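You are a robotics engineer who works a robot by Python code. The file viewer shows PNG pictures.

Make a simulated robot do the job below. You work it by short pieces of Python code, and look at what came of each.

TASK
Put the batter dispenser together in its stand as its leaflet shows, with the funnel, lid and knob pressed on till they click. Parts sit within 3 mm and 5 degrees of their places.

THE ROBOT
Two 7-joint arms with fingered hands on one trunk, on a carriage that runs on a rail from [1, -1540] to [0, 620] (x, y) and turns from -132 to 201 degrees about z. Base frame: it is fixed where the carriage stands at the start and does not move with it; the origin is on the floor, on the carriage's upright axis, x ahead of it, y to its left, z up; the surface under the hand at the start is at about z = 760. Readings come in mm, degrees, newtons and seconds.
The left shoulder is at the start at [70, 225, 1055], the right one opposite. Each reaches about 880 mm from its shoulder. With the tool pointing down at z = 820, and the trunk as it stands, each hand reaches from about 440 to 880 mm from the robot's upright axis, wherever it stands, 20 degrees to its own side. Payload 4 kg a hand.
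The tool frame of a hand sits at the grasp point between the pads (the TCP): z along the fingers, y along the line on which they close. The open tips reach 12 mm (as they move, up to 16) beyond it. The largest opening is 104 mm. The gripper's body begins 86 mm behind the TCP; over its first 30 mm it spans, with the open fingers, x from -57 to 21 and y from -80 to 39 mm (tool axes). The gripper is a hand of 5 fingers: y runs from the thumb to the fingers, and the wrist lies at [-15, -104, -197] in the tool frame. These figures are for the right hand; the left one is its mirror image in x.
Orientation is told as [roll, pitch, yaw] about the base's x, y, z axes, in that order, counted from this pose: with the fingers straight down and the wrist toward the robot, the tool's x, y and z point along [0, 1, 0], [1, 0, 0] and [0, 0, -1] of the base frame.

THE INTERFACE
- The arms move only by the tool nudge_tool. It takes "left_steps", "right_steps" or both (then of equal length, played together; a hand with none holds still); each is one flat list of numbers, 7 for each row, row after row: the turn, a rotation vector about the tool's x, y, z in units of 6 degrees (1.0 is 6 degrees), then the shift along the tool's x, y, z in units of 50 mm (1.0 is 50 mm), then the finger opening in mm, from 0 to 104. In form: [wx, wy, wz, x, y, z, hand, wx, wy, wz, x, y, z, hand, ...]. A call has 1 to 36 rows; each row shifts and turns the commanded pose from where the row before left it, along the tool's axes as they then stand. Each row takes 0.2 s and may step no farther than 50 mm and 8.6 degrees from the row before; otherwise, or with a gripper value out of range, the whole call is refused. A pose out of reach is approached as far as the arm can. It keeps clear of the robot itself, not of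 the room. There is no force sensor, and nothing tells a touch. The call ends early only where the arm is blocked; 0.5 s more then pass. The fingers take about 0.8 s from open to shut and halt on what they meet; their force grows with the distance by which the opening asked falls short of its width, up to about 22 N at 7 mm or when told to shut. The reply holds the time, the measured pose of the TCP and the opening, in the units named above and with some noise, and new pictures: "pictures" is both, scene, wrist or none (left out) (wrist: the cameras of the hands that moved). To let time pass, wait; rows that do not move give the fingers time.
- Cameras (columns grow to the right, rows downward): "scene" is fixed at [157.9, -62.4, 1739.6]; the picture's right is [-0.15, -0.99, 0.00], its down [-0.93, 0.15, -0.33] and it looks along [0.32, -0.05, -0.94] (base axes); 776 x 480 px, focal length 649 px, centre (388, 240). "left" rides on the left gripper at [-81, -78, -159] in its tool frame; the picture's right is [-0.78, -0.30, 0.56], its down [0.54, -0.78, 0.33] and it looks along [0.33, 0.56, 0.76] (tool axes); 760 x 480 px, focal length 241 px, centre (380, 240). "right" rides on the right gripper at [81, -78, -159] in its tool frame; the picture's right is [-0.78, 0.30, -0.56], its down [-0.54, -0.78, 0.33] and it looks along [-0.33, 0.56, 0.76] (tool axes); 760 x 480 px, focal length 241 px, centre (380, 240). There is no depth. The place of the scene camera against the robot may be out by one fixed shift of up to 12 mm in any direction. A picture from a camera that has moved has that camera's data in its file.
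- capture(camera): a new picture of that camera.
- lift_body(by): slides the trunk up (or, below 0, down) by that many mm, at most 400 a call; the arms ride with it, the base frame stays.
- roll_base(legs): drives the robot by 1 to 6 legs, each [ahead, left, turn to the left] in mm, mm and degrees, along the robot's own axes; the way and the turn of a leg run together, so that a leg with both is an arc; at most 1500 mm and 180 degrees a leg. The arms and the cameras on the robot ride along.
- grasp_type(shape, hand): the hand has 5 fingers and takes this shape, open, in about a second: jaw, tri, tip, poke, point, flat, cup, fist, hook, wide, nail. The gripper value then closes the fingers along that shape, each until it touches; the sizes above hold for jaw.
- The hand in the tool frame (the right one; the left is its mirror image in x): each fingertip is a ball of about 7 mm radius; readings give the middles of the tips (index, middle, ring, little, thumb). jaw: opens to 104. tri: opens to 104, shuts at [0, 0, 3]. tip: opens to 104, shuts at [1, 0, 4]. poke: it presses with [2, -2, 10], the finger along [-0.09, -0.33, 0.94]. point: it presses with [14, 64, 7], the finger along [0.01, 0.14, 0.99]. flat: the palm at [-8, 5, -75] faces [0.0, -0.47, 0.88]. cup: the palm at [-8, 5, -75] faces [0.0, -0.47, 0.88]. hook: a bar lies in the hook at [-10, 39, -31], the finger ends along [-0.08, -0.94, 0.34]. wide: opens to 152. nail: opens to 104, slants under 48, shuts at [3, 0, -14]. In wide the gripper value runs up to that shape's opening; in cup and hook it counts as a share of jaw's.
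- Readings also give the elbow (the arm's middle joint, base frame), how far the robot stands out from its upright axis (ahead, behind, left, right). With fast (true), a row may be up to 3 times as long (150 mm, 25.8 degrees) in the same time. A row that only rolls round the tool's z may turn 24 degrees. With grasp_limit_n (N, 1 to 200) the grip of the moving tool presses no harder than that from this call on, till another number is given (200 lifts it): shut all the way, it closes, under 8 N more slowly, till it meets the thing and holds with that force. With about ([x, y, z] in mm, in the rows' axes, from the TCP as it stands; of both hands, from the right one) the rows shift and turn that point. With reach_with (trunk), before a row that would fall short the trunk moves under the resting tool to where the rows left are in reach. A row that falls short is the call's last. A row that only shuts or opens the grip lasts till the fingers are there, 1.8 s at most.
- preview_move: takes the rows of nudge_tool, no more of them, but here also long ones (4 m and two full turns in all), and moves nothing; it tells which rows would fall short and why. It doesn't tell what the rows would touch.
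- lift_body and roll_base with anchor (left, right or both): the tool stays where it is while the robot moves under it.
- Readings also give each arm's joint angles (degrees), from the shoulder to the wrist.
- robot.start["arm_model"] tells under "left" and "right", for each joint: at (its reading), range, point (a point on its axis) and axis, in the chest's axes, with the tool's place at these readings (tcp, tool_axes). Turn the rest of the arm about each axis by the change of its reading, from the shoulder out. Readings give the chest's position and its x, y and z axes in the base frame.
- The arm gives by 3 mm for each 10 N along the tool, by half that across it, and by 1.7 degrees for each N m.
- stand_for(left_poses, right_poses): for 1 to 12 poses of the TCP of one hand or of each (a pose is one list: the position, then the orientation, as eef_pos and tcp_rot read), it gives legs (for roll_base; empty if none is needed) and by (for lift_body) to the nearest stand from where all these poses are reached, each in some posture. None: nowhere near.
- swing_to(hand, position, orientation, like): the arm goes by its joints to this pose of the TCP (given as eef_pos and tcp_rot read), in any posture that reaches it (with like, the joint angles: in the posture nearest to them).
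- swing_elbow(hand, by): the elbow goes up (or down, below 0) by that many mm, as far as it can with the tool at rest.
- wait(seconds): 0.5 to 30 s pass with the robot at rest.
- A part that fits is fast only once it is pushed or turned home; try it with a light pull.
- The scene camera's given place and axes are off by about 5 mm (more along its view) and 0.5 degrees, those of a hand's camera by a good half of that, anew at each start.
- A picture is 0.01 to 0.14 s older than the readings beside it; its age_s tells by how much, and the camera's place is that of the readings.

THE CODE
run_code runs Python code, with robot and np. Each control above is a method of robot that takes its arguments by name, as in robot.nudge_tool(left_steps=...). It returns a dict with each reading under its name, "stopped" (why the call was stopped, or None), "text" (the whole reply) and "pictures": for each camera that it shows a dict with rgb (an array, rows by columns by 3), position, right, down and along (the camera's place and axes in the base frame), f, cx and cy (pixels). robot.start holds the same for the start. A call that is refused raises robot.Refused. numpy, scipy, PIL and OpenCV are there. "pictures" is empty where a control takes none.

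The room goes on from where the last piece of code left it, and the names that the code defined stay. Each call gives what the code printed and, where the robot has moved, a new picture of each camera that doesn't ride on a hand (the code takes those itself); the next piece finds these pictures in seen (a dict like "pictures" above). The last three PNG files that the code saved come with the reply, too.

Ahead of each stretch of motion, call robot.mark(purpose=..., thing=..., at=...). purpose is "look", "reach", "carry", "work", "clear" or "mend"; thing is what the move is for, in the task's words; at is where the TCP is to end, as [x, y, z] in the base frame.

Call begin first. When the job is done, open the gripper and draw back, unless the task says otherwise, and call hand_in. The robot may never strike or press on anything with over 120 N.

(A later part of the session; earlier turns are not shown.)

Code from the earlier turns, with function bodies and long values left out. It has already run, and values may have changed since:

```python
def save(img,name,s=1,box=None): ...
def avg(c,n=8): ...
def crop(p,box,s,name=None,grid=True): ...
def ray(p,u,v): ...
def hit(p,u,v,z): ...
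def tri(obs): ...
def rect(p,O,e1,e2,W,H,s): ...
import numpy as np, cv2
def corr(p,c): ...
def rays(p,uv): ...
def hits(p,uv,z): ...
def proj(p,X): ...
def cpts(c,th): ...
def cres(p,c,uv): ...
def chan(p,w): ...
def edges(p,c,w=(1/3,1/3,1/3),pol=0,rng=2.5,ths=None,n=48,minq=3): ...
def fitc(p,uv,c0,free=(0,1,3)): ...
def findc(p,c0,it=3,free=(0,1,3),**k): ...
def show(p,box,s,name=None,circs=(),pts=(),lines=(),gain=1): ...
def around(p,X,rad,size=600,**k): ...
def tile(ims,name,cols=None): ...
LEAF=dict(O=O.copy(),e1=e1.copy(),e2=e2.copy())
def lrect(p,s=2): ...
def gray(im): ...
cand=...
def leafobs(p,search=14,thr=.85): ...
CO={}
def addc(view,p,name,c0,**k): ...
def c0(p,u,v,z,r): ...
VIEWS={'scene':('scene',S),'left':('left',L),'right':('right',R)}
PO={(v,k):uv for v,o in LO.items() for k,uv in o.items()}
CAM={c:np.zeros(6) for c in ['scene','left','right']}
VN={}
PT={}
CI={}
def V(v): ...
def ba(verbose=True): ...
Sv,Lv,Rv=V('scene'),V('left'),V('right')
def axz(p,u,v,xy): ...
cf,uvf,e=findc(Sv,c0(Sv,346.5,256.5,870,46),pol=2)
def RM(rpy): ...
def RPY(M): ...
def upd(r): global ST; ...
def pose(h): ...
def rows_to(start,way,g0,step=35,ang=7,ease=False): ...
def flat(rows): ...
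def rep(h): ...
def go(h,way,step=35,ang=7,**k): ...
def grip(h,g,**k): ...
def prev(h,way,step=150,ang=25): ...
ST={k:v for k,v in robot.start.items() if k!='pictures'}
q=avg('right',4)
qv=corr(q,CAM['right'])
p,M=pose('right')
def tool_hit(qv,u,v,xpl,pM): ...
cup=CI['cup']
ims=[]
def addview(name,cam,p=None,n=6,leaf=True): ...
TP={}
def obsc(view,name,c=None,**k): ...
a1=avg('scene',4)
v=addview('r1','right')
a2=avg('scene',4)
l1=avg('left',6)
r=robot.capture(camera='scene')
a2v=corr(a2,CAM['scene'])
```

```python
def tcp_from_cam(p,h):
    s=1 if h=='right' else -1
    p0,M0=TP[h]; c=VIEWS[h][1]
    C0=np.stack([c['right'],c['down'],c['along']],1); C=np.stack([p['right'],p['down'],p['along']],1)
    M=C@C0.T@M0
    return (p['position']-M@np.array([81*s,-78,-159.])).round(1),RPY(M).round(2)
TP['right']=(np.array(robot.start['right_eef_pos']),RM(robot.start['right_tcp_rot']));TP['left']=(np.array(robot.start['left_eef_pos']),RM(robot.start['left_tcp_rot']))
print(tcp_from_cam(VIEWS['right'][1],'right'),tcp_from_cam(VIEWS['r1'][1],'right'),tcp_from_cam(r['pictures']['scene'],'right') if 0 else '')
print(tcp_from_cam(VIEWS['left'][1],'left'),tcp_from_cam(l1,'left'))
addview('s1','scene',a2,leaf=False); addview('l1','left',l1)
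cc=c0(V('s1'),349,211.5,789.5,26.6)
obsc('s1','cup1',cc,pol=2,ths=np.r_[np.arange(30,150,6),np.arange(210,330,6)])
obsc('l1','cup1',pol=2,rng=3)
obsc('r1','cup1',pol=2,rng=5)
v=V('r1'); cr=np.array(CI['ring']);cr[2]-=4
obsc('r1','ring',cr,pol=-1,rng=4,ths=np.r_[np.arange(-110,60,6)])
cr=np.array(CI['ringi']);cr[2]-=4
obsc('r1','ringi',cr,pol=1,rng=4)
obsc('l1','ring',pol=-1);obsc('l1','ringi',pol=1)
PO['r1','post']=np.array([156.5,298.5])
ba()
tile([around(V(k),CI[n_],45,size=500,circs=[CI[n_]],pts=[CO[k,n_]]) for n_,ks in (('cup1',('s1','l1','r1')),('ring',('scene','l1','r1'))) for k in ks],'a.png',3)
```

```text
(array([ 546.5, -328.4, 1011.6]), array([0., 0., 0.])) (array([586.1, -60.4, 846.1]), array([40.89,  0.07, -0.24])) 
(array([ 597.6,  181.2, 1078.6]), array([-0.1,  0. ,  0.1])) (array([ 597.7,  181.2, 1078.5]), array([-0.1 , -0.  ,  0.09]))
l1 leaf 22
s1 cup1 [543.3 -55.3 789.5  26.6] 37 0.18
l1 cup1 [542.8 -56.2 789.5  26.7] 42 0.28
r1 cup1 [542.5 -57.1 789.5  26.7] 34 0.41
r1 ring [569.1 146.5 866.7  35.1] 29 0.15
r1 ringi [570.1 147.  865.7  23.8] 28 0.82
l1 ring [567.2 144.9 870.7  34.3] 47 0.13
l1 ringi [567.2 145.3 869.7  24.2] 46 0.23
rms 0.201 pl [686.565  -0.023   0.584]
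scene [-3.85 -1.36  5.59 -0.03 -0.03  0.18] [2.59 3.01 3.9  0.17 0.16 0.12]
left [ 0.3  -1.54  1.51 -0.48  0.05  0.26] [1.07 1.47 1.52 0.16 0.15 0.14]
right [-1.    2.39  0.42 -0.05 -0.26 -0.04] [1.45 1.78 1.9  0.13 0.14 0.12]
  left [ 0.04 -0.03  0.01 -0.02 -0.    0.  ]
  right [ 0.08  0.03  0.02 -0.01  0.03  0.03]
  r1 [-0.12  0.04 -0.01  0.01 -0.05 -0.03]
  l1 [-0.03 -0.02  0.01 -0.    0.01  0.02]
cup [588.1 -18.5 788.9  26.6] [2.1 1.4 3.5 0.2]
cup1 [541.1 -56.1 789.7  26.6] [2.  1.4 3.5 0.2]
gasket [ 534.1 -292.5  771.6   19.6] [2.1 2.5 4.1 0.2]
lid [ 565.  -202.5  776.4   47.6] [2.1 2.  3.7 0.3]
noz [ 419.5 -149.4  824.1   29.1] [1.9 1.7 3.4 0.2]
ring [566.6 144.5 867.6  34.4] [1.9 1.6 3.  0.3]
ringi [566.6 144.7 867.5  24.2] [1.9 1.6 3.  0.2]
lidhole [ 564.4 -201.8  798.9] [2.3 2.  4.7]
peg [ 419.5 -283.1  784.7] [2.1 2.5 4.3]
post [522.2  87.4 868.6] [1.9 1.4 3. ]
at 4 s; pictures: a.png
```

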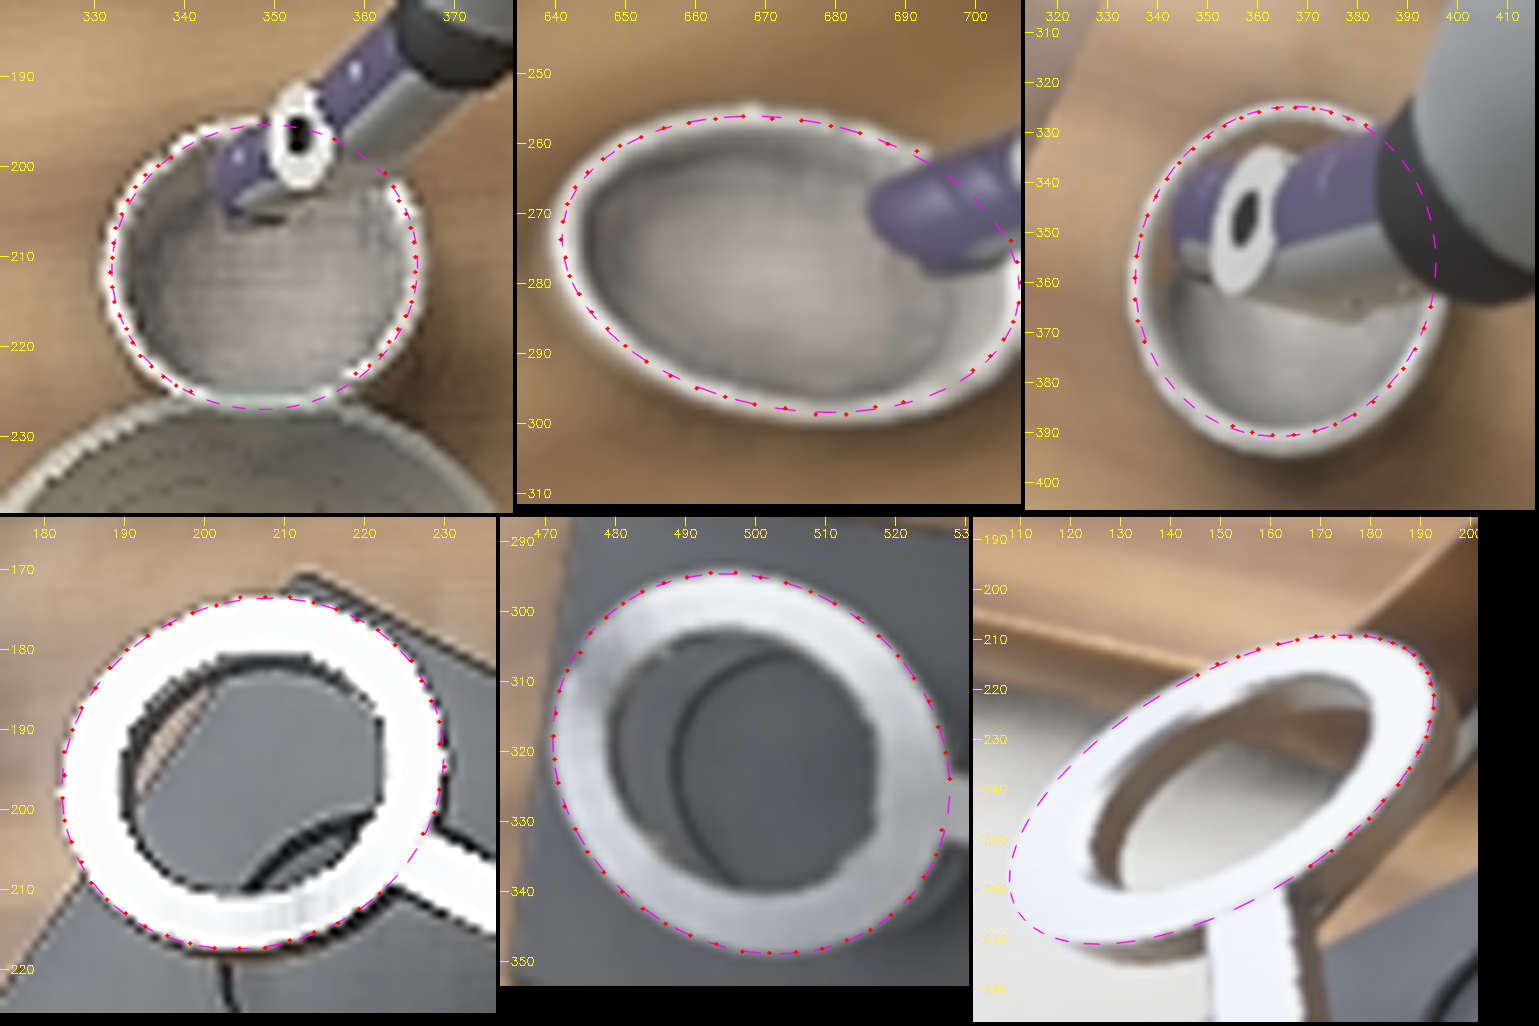

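```python
v=V('r1'); rg=CI['ring']
for a,b,c_ in [((212,171),(474.5,281),(255.5,230.5)),((288.5,211.5),(577,296.5),(295,311)),((246,278),(573,388),(169.5,389))]:
    print('plate',tri([(V('scene'),*a),(V('left'),*b),(v,*c_)]))
print('board corner',tri([(V('s1'),306.5,178.3),(V('l1'),573,256),(v,340,277.5)]))
p,M=pose('right'); tips=p+np.array(ST['right_fingertips'])@M.T
for z in (771,774):
    pass
tile([around(v,[rg[0],rg[1],772],45,size=750,circs=[[rg[0],rg[1],773,29.5],[rg[0],rg[1],773,32]],gain=1.5),around(V('scene'),[rg[0],rg[1],772],45,size=750,circs=[[rg[0],rg[1],773,29.5],[rg[0],rg[1],773,32]],gain=1.5)],'a.png')
tile([show(V('l1'),(600,140,760,300),5,pts=[proj(V('l1'),tips)]),show(V('s1'),(320,110,420,220),7,pts=[proj(V('s1'),tips)])],'b.png')
def T(X): return (M.T@(X-p)).round(1)
for n_,o in {'idxDIP':((341,138.5),(625.5,200),(393.5,230)),'idxPIP':((350,131.5),(645,185),(409.5,215.5)),'midPIP':((356,143.5),(659.5,195.5),(414.5,243.5)),'midDIP':((359,161),(685,213.5),(405.5,275.5)),'thIP':((352.5,196.5),(719.5,264),(357.5,347))}.items():
    X,e=tri([(V('s1'),*o[0]),(V('l1'),*o[1]),(v,*o[2])]); print(n_,T(X),e)
print(ST['right_fingertips'])
```

```text
plate (array([655.23142689, 155.8896634 , 768.00554255]), [array([-0.2, -0.2]), array([0.2, 0.1]), array([0.1, 0. ])])
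plate (array([564.48788592,  38.76184693, 768.22426101]), [array([ 0.5, -0.3]), array([-0.4,  0.2]), array([-0.3,  0.2])])
plate (array([464.06571338, 115.32361123, 772.20571115]), [array([ 0.1, -0.4]), array([-0.1,  0.5]), array([0.3, 0.2])])
board corner (array([617.60499818,   5.43125717, 767.5858546 ]), [array([-0.7,  0.1]), array([0.7, 0.5]), array([ 1. , -0.7])])
idxDIP [  6.6  46.7 -10.3] [array([-0.2,  0.4]), array([-0., -0.]), array([ 0.5, -0.5])]
idxPIP [ 10.5  44.9 -36.6] [array([-0.5, -0. ]), array([ 0.3, -0.2]), array([0.5, 0.4])]
midPIP [ -4.6  31.2 -29.9] [array([-0. ,  0.2]), array([-0.1, -0.1]), array([ 0.2, -0.3])]
midDIP [ -4.5   2.1 -30.3] [array([-0.1,  0.1]), array([0.1, 0.1]), array([ 0.5, -0.3])]
thIP [  7.8 -52.4 -18.8] [array([0.2, 0. ]), array([-0.2,  0. ]), array([-0.3, -0.1])]
[[0.1, 41.8, 3.8], [-9.1, -4.5, -47.0], [-24.8, -6.8, -56.4], [-36.4, -8.2, -61.3], [-0.8, -42.6, 3.5]]
at 4 s; pictures: a.png, b.png
```

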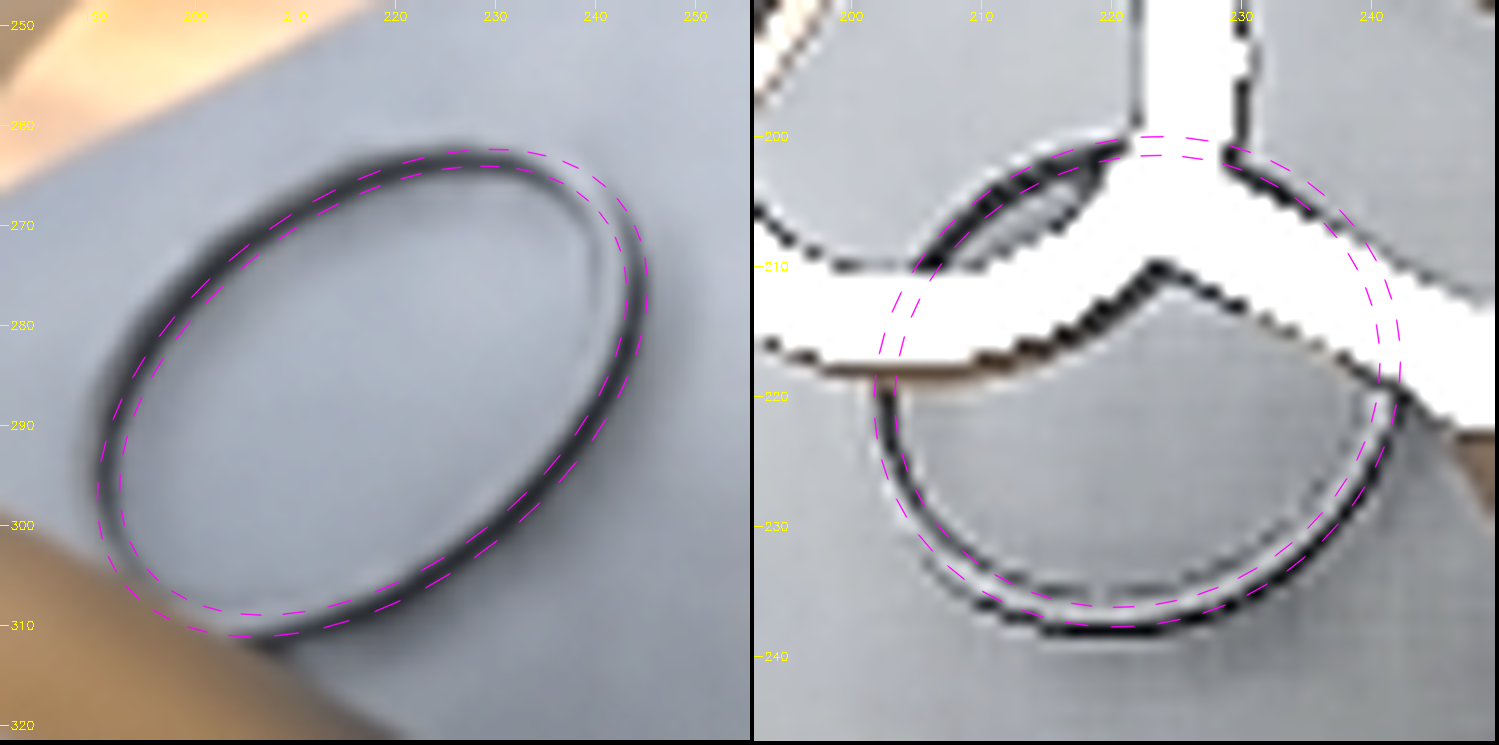

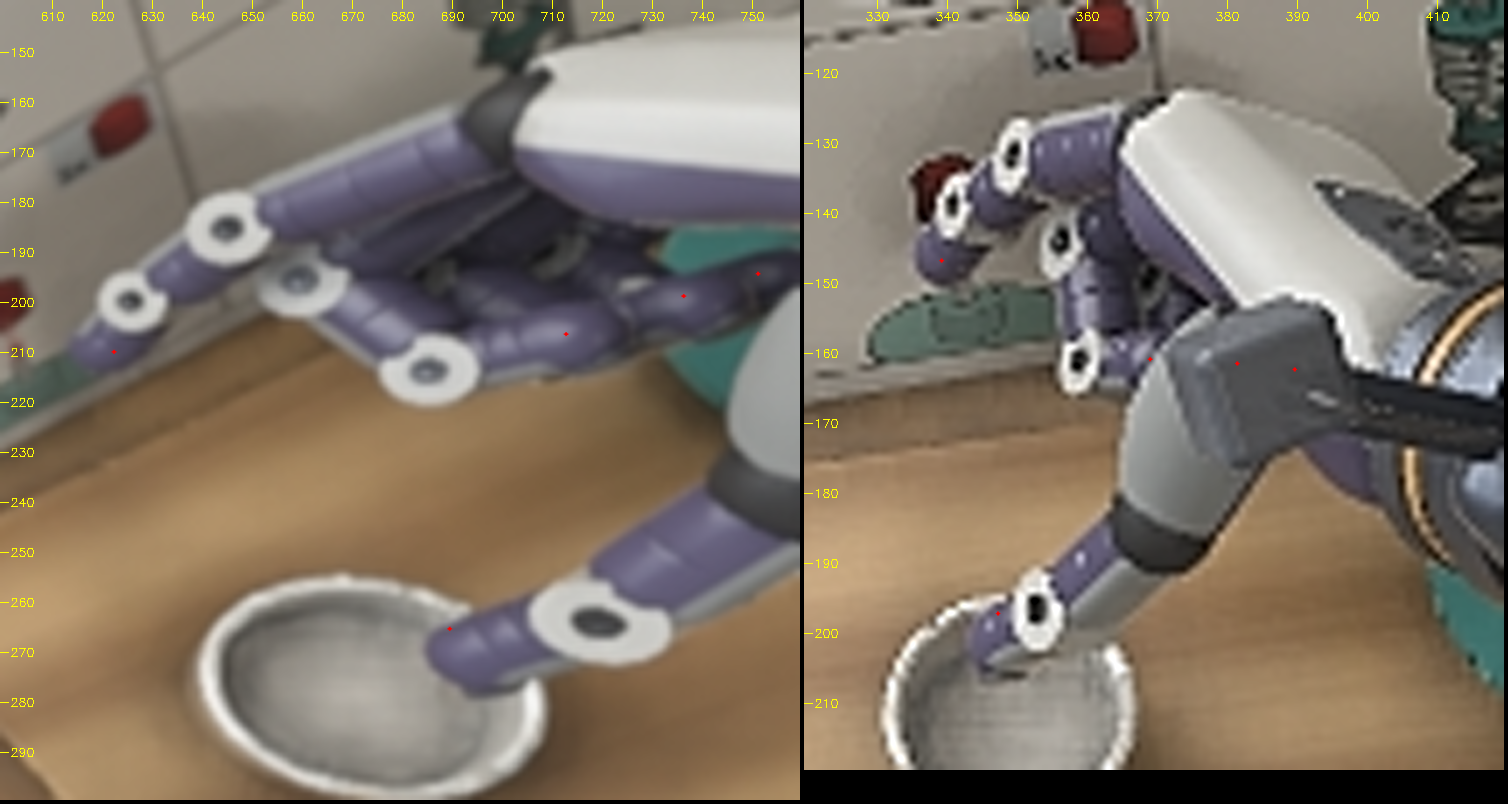

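```python
def fwd(yaw): return np.array([np.cos(np.radians(90+yaw)),np.sin(np.radians(90+yaw)),0])
cup=CI['cup1'].copy(); G=np.array([cup[0],cup[1],786])-4*fwd(15)
robot.mark(purpose='reach',thing='drip cup',at=G.round().tolist())
r=go('right',[(G+[3,-4,36],(41,0,15),78,25),(G+[0,0,12],(41,0,15),78,14),(G,(41,0,15),78,7)])
avg('right',3)
v=addview('r2','right'); l=addview('l2','left',leaf=False); s=addview('s2','scene',leaf=False)
print(tcp_from_cam(VIEWS['r2'][1],'right'),G)
tile([around(x,cup,70,size=520,circs=[cup]) for x in (v,l,s)],'a.png')
```

```text
right t 5.6 pos [540.1 -60.1 789. ] rot [41.1, 0.1, 14.9] w 77.7 | meas-cmd [-2.  -0.1  3. ] [ 0.1  0.1 -0.1] stopped None
r2 leaf 10
(array([540.5, -59. , 791.8]), array([40.91,  0.18, 14.84])) [542.09211219 -59.97419591 786.        ]
at 6 s; pictures: scene, a.png
```

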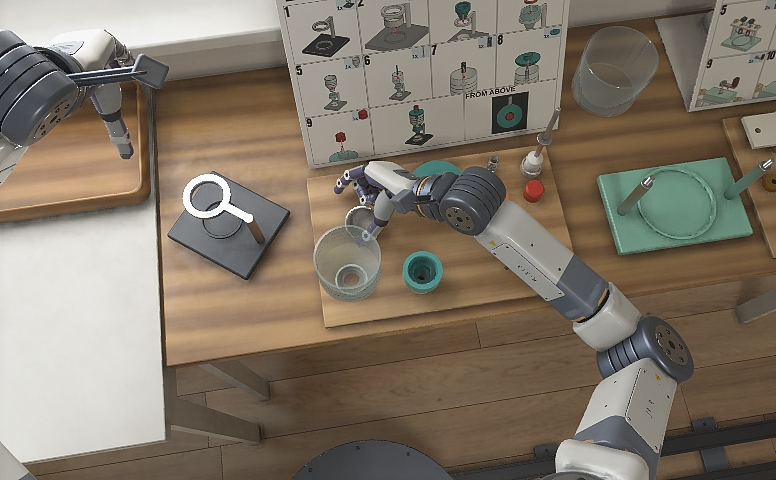

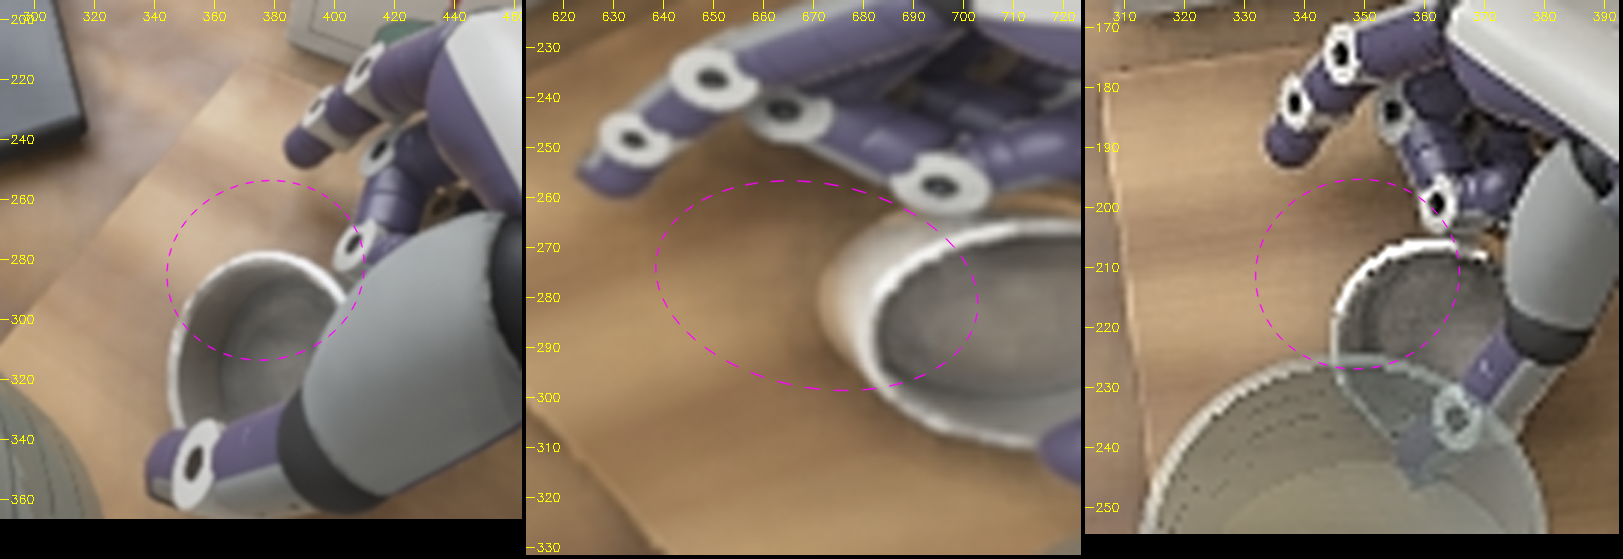

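```python
v=addview('r2','right'); l=addview('l2','left',leaf=False); s=addview('s2','scene',leaf=False)
print(tcp_from_cam(VIEWS['r2'][1],'right'),G)
print(r['text'])
pe=r['pictures']; print({k:pe[k]['age_s'] for k in pe})
X=[525,-70,790]
tile([around(x,X,75,size=750) for x in (v,l,s)],'a.png',2)
show(v,(0,0,760,480),2,'b.png');
```

```text
r2 leaf 10
(array([540.5, -59. , 791.8]), array([40.91,  0.18, 14.84])) [542.09211219 -59.97419591 786.        ]
time: 5.6
left_eef_pos: [597.8, 180.5, 1077.5]
left_tcp_rot: [-0.1, 0.0, 0.1]
left_width: 103.8
left_shape: jaw
left_fingertips: [[-6.1, 57.1, 2.5], [11.4, 59.4, 3.9], [27.4, 60.3, -0.5], [42.8, 57.6, -18.7], [0.2, -59.0, 1.8]]
left_joint angles: [102.3, 39.7, -68.6, 94.3, 71.6, -96.1, 50.2]
left_elbow: [332.9, 425.4, 1116.1]
right_eef_pos: [540.1, -60.1, 789.0]
right_tcp_rot: [41.1, 0.1, 14.9]
right_width: 77.7
right_shape: tip
right_fingertips: [[0.3, 45.3, 3.3], [-9.1, -3.1, -47.4], [-24.8, -6.8, -56.4], [-36.4, -8.2, -61.3], [3.9, -49.2, 2.4]]
right_joint angles: [35.8, 38.0, -39.7, 106.7, -115.6, 56.5, -138.5]
right_elbow: [247.0, -423.3, 840.2]
right joints allow a turn about the tool's z of: [340.0, -20.0]
trunk travel left (down, up): [-550.0, 390.0]
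robot x, y, heading: [1.1, 1.0, 0.2]
stands out: [674.0, 228.0, 840.0, 1760.0]
chest position: [-1.6, 0.5, 1056.1]
chest axes: [[1.0, 0.0, 0.0007], [0.0, 1.0, -0.0001], [-0.0007, 0.0001, 1.0]]
{}
at 6 s; pictures: a.png, b.png
```

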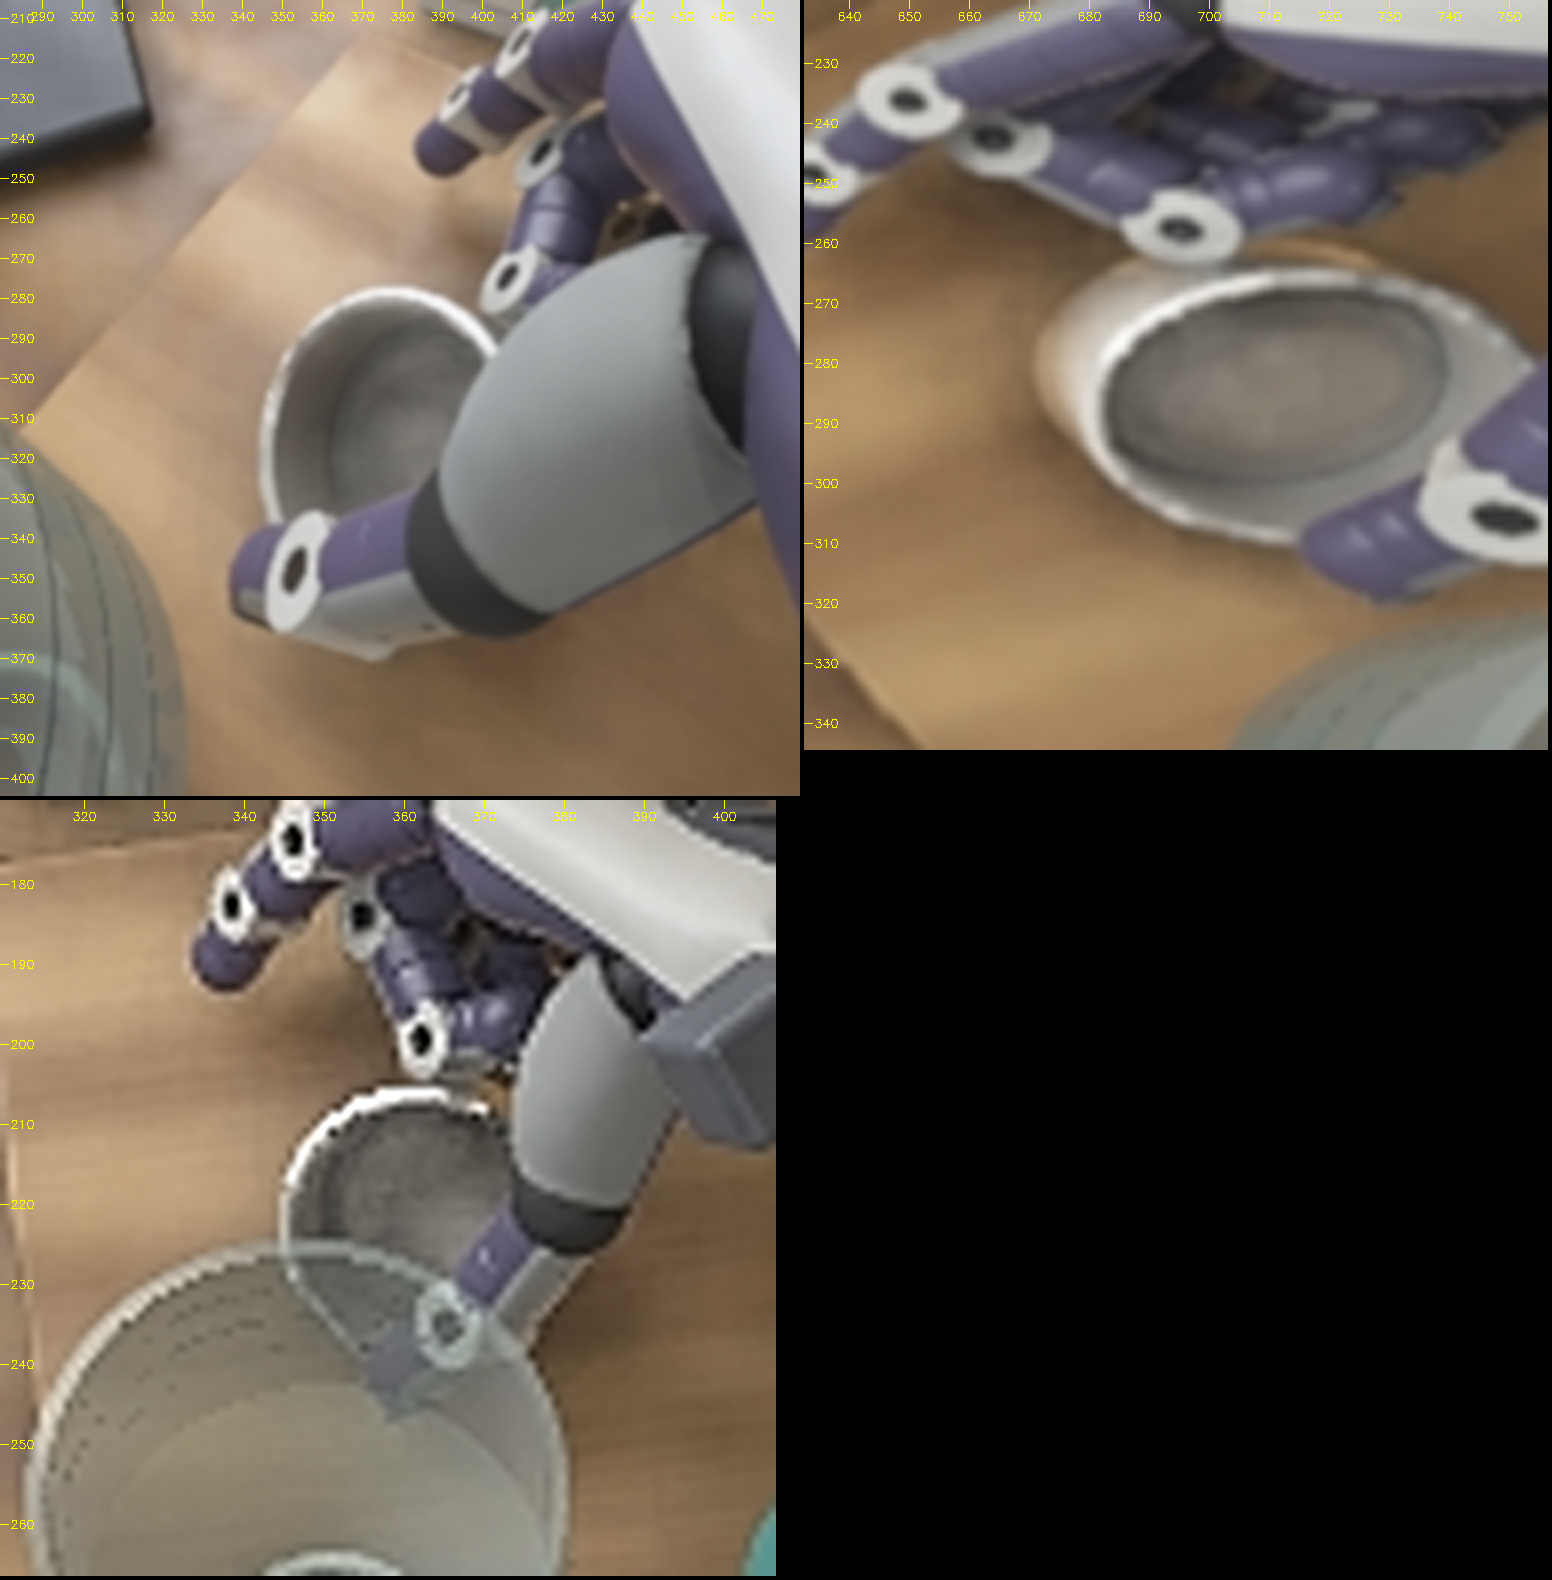

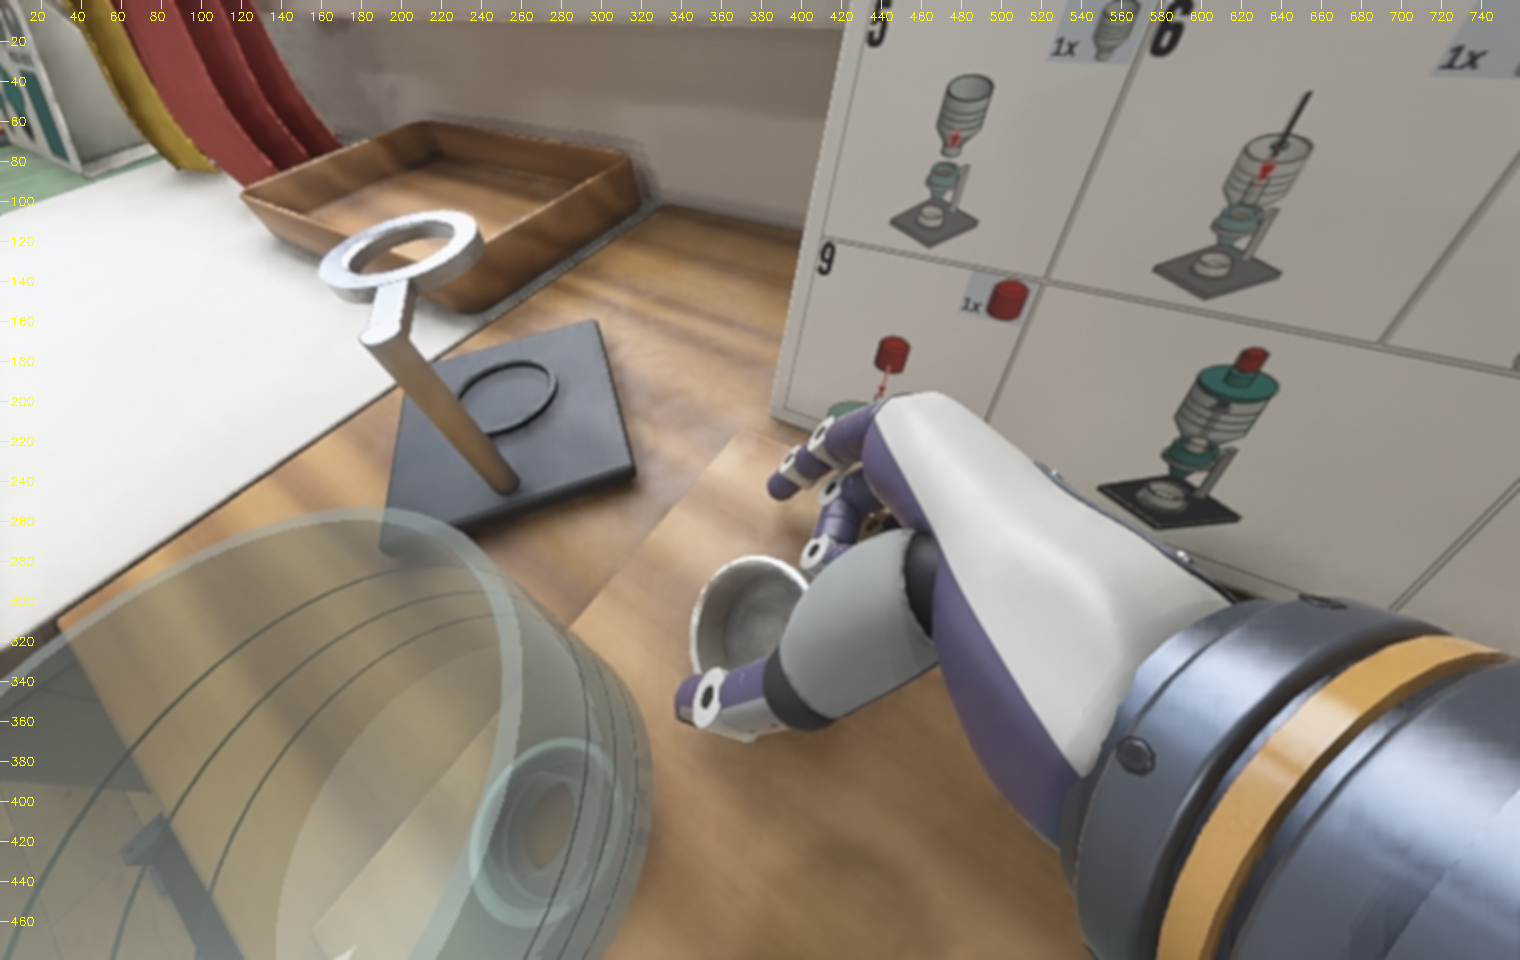

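```python
robot.mark(purpose='mend',thing='drip cup',at=[542,-60,822])
r=go('right',[(G+[0,0,10],(41,0,15),78,5),(G+[0,0,36],(41,0,15),80,13)])
b1=avg('left',2)
r=upd(robot.wait(seconds=1.0)); rep('right')
v=addview('r3','right'); l=addview('l3','left',leaf=False); s=addview('s3','scene',leaf=False)
X=[520,-75,790]
tile([around(x,X,75,size=600) for x in (v,corr(b1,CAM['left']),l,s)],'a.png',2)
print(ST['right_elbow'],ST['right_fingertips'])
```

```text
right t 7.0 pos [541.6 -58.9 821.9] rot [40.8, 0.0, 15.0] w 78.0 | meas-cmd [-0.5  1.1 -0.1] [-0.2 -0.1 -0. ] stopped None
right t 8.0 pos [541.7 -59.  821.7] rot [40.8, -0.1, 15.0] w 78.3 | meas-cmd [-0.4  1.  -0.3] [-0.2 -0.1 -0. ] stopped None
r3 leaf 2
[256.6, -427.8, 852.0] [[0.0, 47.3, 4.6], [-9.0, -3.5, -47.7], [-24.8, -6.8, -56.4], [-36.4, -8.2, -61.3], [0.7, -47.7, 3.2]]
at 8 s; pictures: scene, a.png
```

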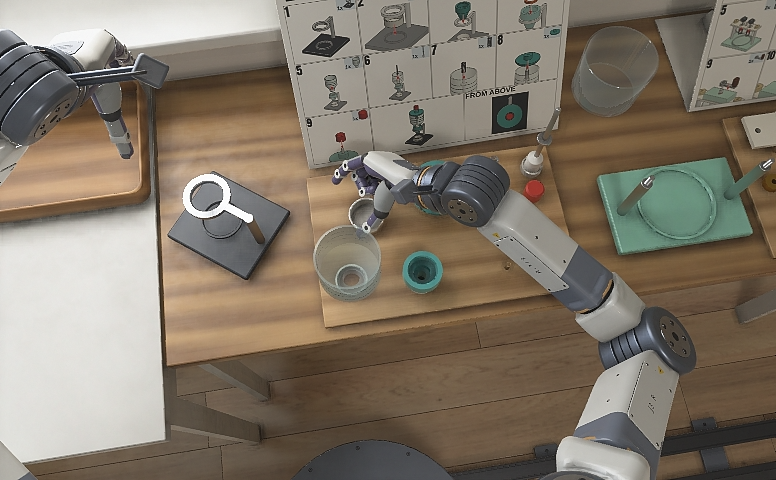

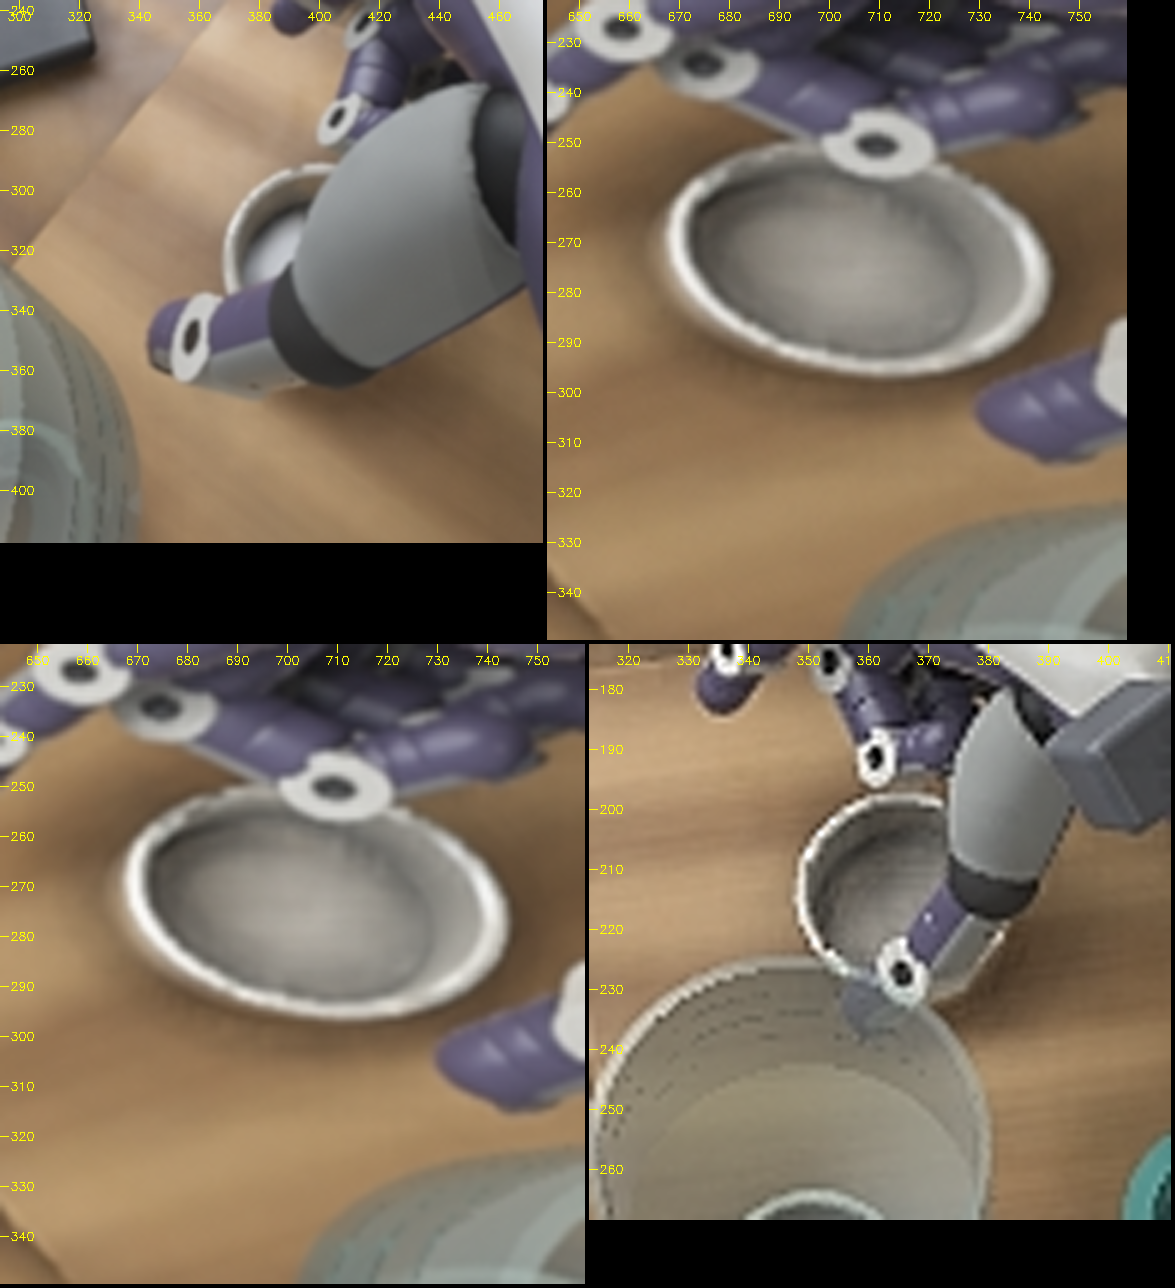

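```python
cc=c0(V('s3'),365.5,214,789.5,26.6)
obsc('s3','cup2',cc,pol=2,ths=np.r_[np.arange(-10,130,5)],free=(0,1))
obsc('l3','cup2',pol=2,rng=3,ths=np.arange(30,300,6),free=(0,1))
obsc('r3','cup2',pol=2,rng=3,ths=np.arange(0,130,5),free=(0,1))
for k in('r2','r3'):
    obsc(k,'ring',pol=-1,rng=2.5,ths=np.r_[np.arange(-110,40,6)],free=(0,1))
del CO['r1','ringi']
for k in ('l2','l3'):
    obsc(k,'ring',pol=-1);obsc(k,'ringi',pol=1)
    for kk,uv in leafobs(V(k)).items(): PO[k,kk]=uv
ba()
tile([around(V(k),CI['cup2'],45,size=500,circs=[CI['cup2']],pts=[CO[k,'cup2']]) for k in ('s3','l3','r3')],'a.png',3)
show(V('r3'),(0,0,760,480),2,'b.png',circs=[CI['ring']],pts=[proj(V('r3'),np.array([PT[k] for k in PT if k.startswith('lf')]))]);
```

```text
s3 cup2 [532.7 -81.6 789.5  26.6] 28 0.15
l3 cup2 [534.8 -83.  789.5  26.6] 43 0.33
r3 cup2 [531.1 -83.4 789.5  26.6] 20 0.24
r2 ring [566.2 145.2 867.6  34.4] 25 0.23
r3 ring [562.8 137.8 867.6  34.4] 25 0.14
l2 ring [565.9 143.1 867.6  34.6] 47 0.1
l2 ringi [565.8 143.4 867.5  24.3] 48 0.21
l3 ring [567.7 143.2 867.6  34.5] 46 0.16
l3 ringi [567.5 143.5 867.5  24.2] 46 0.21
rms 0.183 pl [686.406  -0.022   0.583]
scene [-3.78  0.98  6.15  0.12  0.05  0.06] [2.46 2.85 3.   0.16 0.15 0.11]
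left [ 0.63 -0.88  2.01 -0.44  0.17  0.18] [1.03 1.28 1.14 0.14 0.13 0.12]
right [-0.31  2.43  0.39 -0.01 -0.15 -0.15] [1.09 1.58 1.42 0.1  0.13 0.11]
  r1 [-0.25  0.24  0.04 -0.02  0.03 -0.07]
  l1 [ 0.22 -0.19 -0.24  0.02 -0.   -0.05]
  r2 [ 0.28  0.1   1.67 -0.03 -0.03  0.05]
  l2 [-0.11  0.03  1.7   0.02 -0.02  0.07]
  r3 [-0.11 -1.44 -1.08  0.11 -0.06 -0.01]
  l3 [-0.39  0.45  0.19 -0.08  0.06  0.07]
cup [588.1 -20.  788.8  26.6] [1.6 1.2 2.7 0.2]
cup1 [541.2 -57.6 789.7  26.6] [1.5 1.2 2.7 0.2]
cup2 [533.2 -83.  789.2  26.5] [1.5 1.2 2.7 0.2]
gasket [ 534.4 -294.   772.4   19.6] [1.6 1.8 3.4 0.2]
lid [ 565.2 -203.9  776.9   47.6] [1.6 1.5 2.8 0.3]
noz [ 419.6 -150.9  824.2   29.1] [1.5 1.3 2.7 0.2]
ring [566.5 143.2 866.6  34.5] [1.5 1.4 2.2 0.2]
ringi [566.4 143.6 865.8  24.3] [1.5 1.4 2.4 0.2]
lidhole [ 564.7 -203.2  799.3] [1.9 1.6 4.2]
peg [ 419.9 -284.7  785.2] [1.6 1.8 3.7]
post [522.3  86.  867.8] [1.4 1.3 2.3]
at 8 s; pictures: a.png, b.png
```

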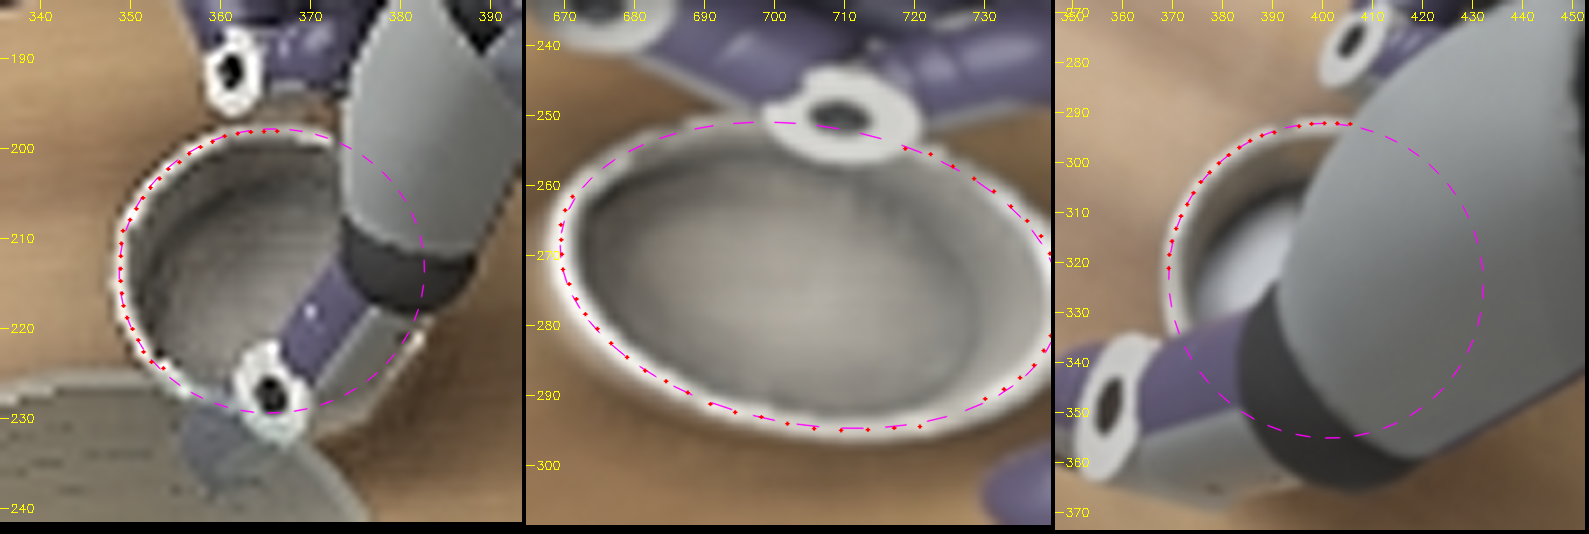

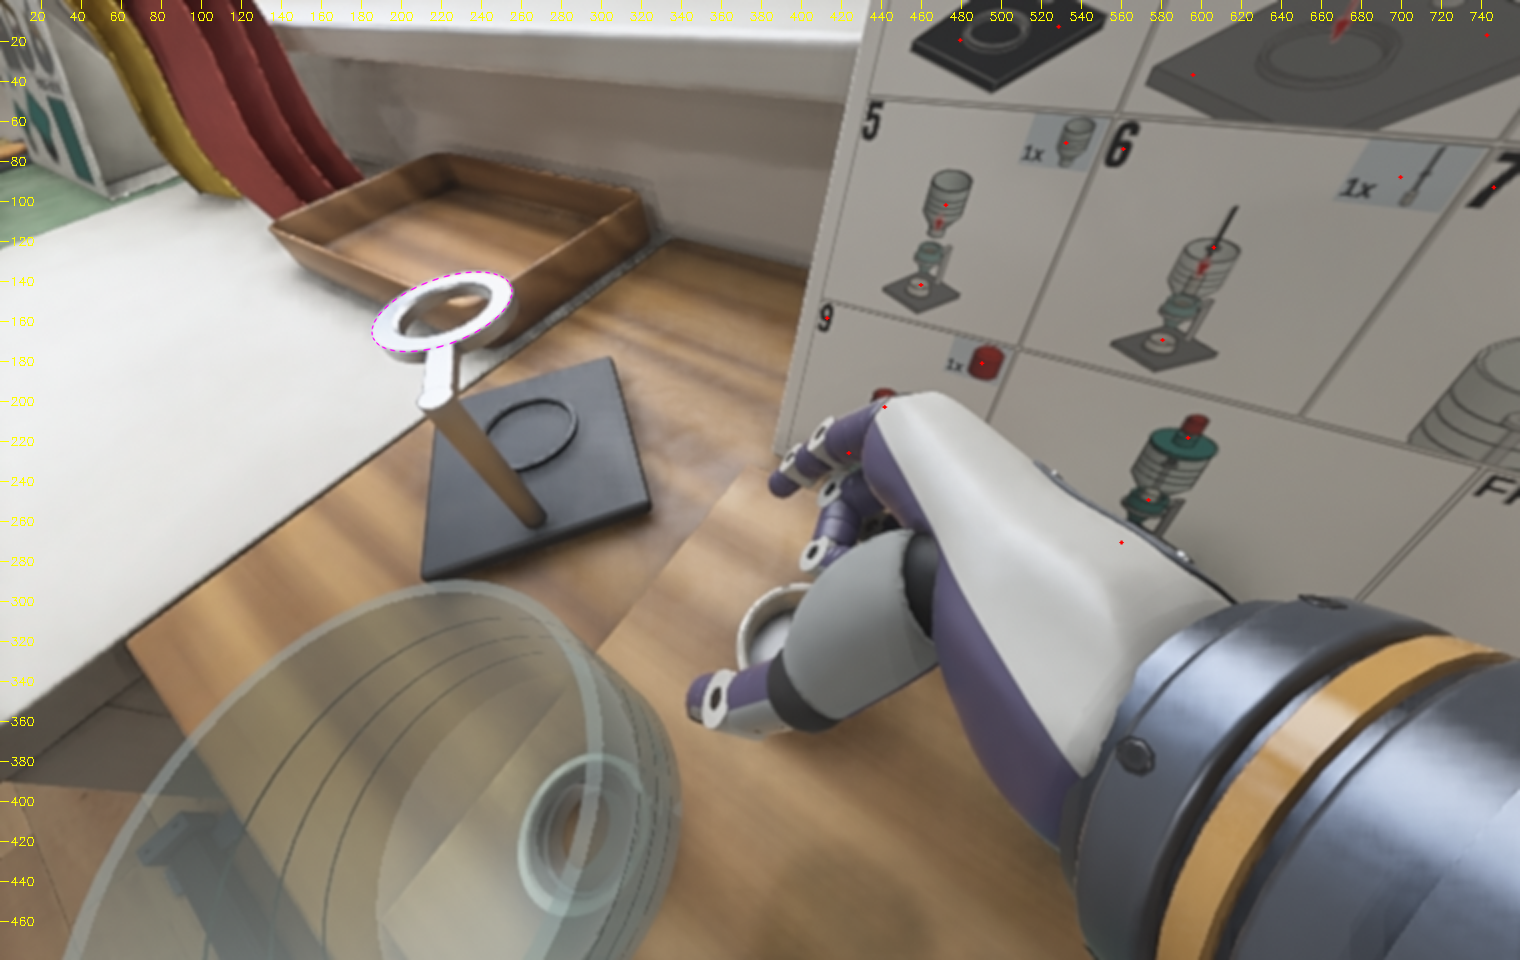

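```python
import inspect
A=np.array([[1,cand[int(k[2:])][0],cand[int(k[2:])][1]] for k in PT if k.startswith('lf')]);B=np.array([PT[k] for k in PT if k.startswith('lf')])
co=np.linalg.lstsq(A,B,rcond=None)[0]; LEAF.update(O=co[0],e1=co[1],e2=co[2]); print(co.round(3),np.abs(A@co-B).max())
cup=CI['cup2'].copy(); G=np.array([cup[0],cup[1],786])-4*fwd(15)
robot.mark(purpose='reach',thing='drip cup',at=G.round().tolist())
r=go('right',[(G+[0,0,28],(41,0,15),80,14),(G+[0,0,10],(41,0,15),80,10),(G,(41,0,15),80,5)])
avg('right',3)
v=addview('r4','right'); l=addview('l4','left',leaf=False); s=addview('s4','scene',leaf=False)
print(tcp_from_cam(VIEWS['r4'][1],'right'),G,ST['right_fingertips'],ST['right_elbow'])
tile([around(x,cup,70,size=520,circs=[cup]) for x in (v,l,s)],'a.png')
```

```text
[[ 790.942    6.998 1030.647]
 [   0.019   -1.004   -0.005]
 [  -0.506   -0.005   -0.868]] 0.7825694609086895
right t 9.7 pos [533.2 -85.8 786.1] rot [40.9, 0.0, 14.9] w 78.3 | meas-cmd [-1.   1.1  0.1] [-0.1 -0.  -0.1] stopped None
r4 leaf 11
(array([532.1, -86.6, 787.3]), array([40.79,  0.05, 14.92])) [534.21412454 -86.85514775 786.        ] [[0.0, 47.3, 4.6], [-9.0, -3.5, -47.7], [-24.8, -6.8, -56.4], [-36.4, -8.2, -61.3], [0.7, -47.7, 3.2]] [226.8, -443.9, 848.8]
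at 10 s; pictures: scene, a.png
```

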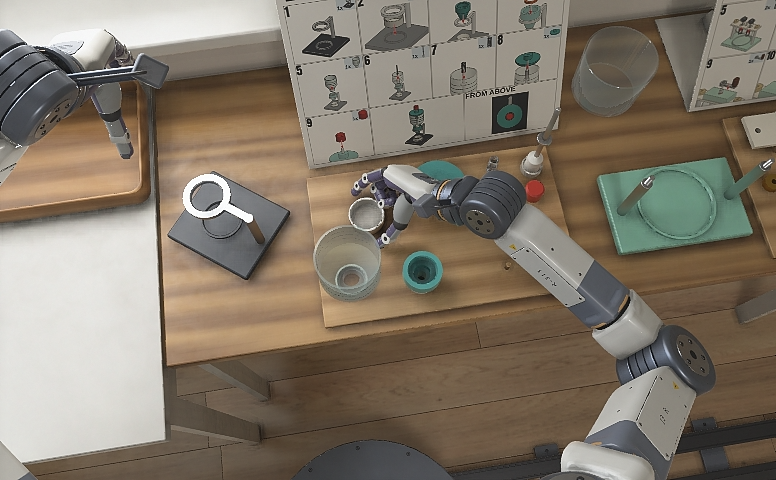

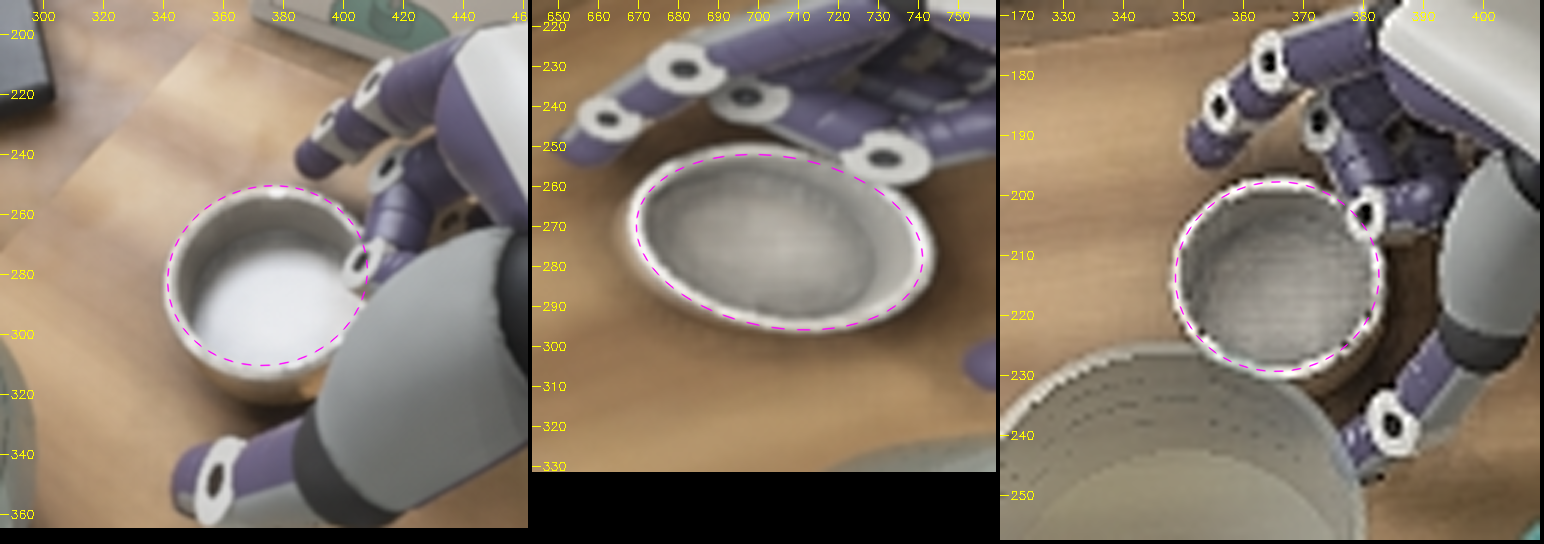

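```python
obsc('r4','cup2',pol=2,rng=3,ths=np.arange(0,220,6),free=(0,1)); obsc('s4','cup2',pol=2,ths=np.arange(-20,270,6),free=(0,1)); obsc('r4','ring',pol=-1,rng=2.5,ths=np.r_[np.arange(-110,40,6)],free=(0,1))
r=grip('right',40,grasp_limit_n=10)
v=addview('r5','right',leaf=False); s=addview('s5','scene',leaf=False)
ims=[around(x,cup,60,size=500,circs=[cup]) for x in (v,s)]
tile(ims,'a.png')
```

```text
r4 cup2 [531.4 -84.1 789.2  26.5] 30 0.45
s4 cup2 [533.  -83.  789.2  26.5] 48 0.24
r4 ring [565.6 142.1 866.6  34.5] 25 0.15
right t 11.0 pos [533.3 -85.8 786.4] rot [40.8, -0.1, 15.1] w 48.8 | meas-cmd [-0.9  1.1  0.4] [-0.2 -0.1  0.1] stopped None
[[-0.3, 30.5, 3.8], [-8.1, -4.0, -53.8], [-24.7, -7.1, -60.8], [-35.8, -6.8, -67.0], [-0.4, -33.9, 3.1]]
at 11 s; pictures: scene, a.png
```

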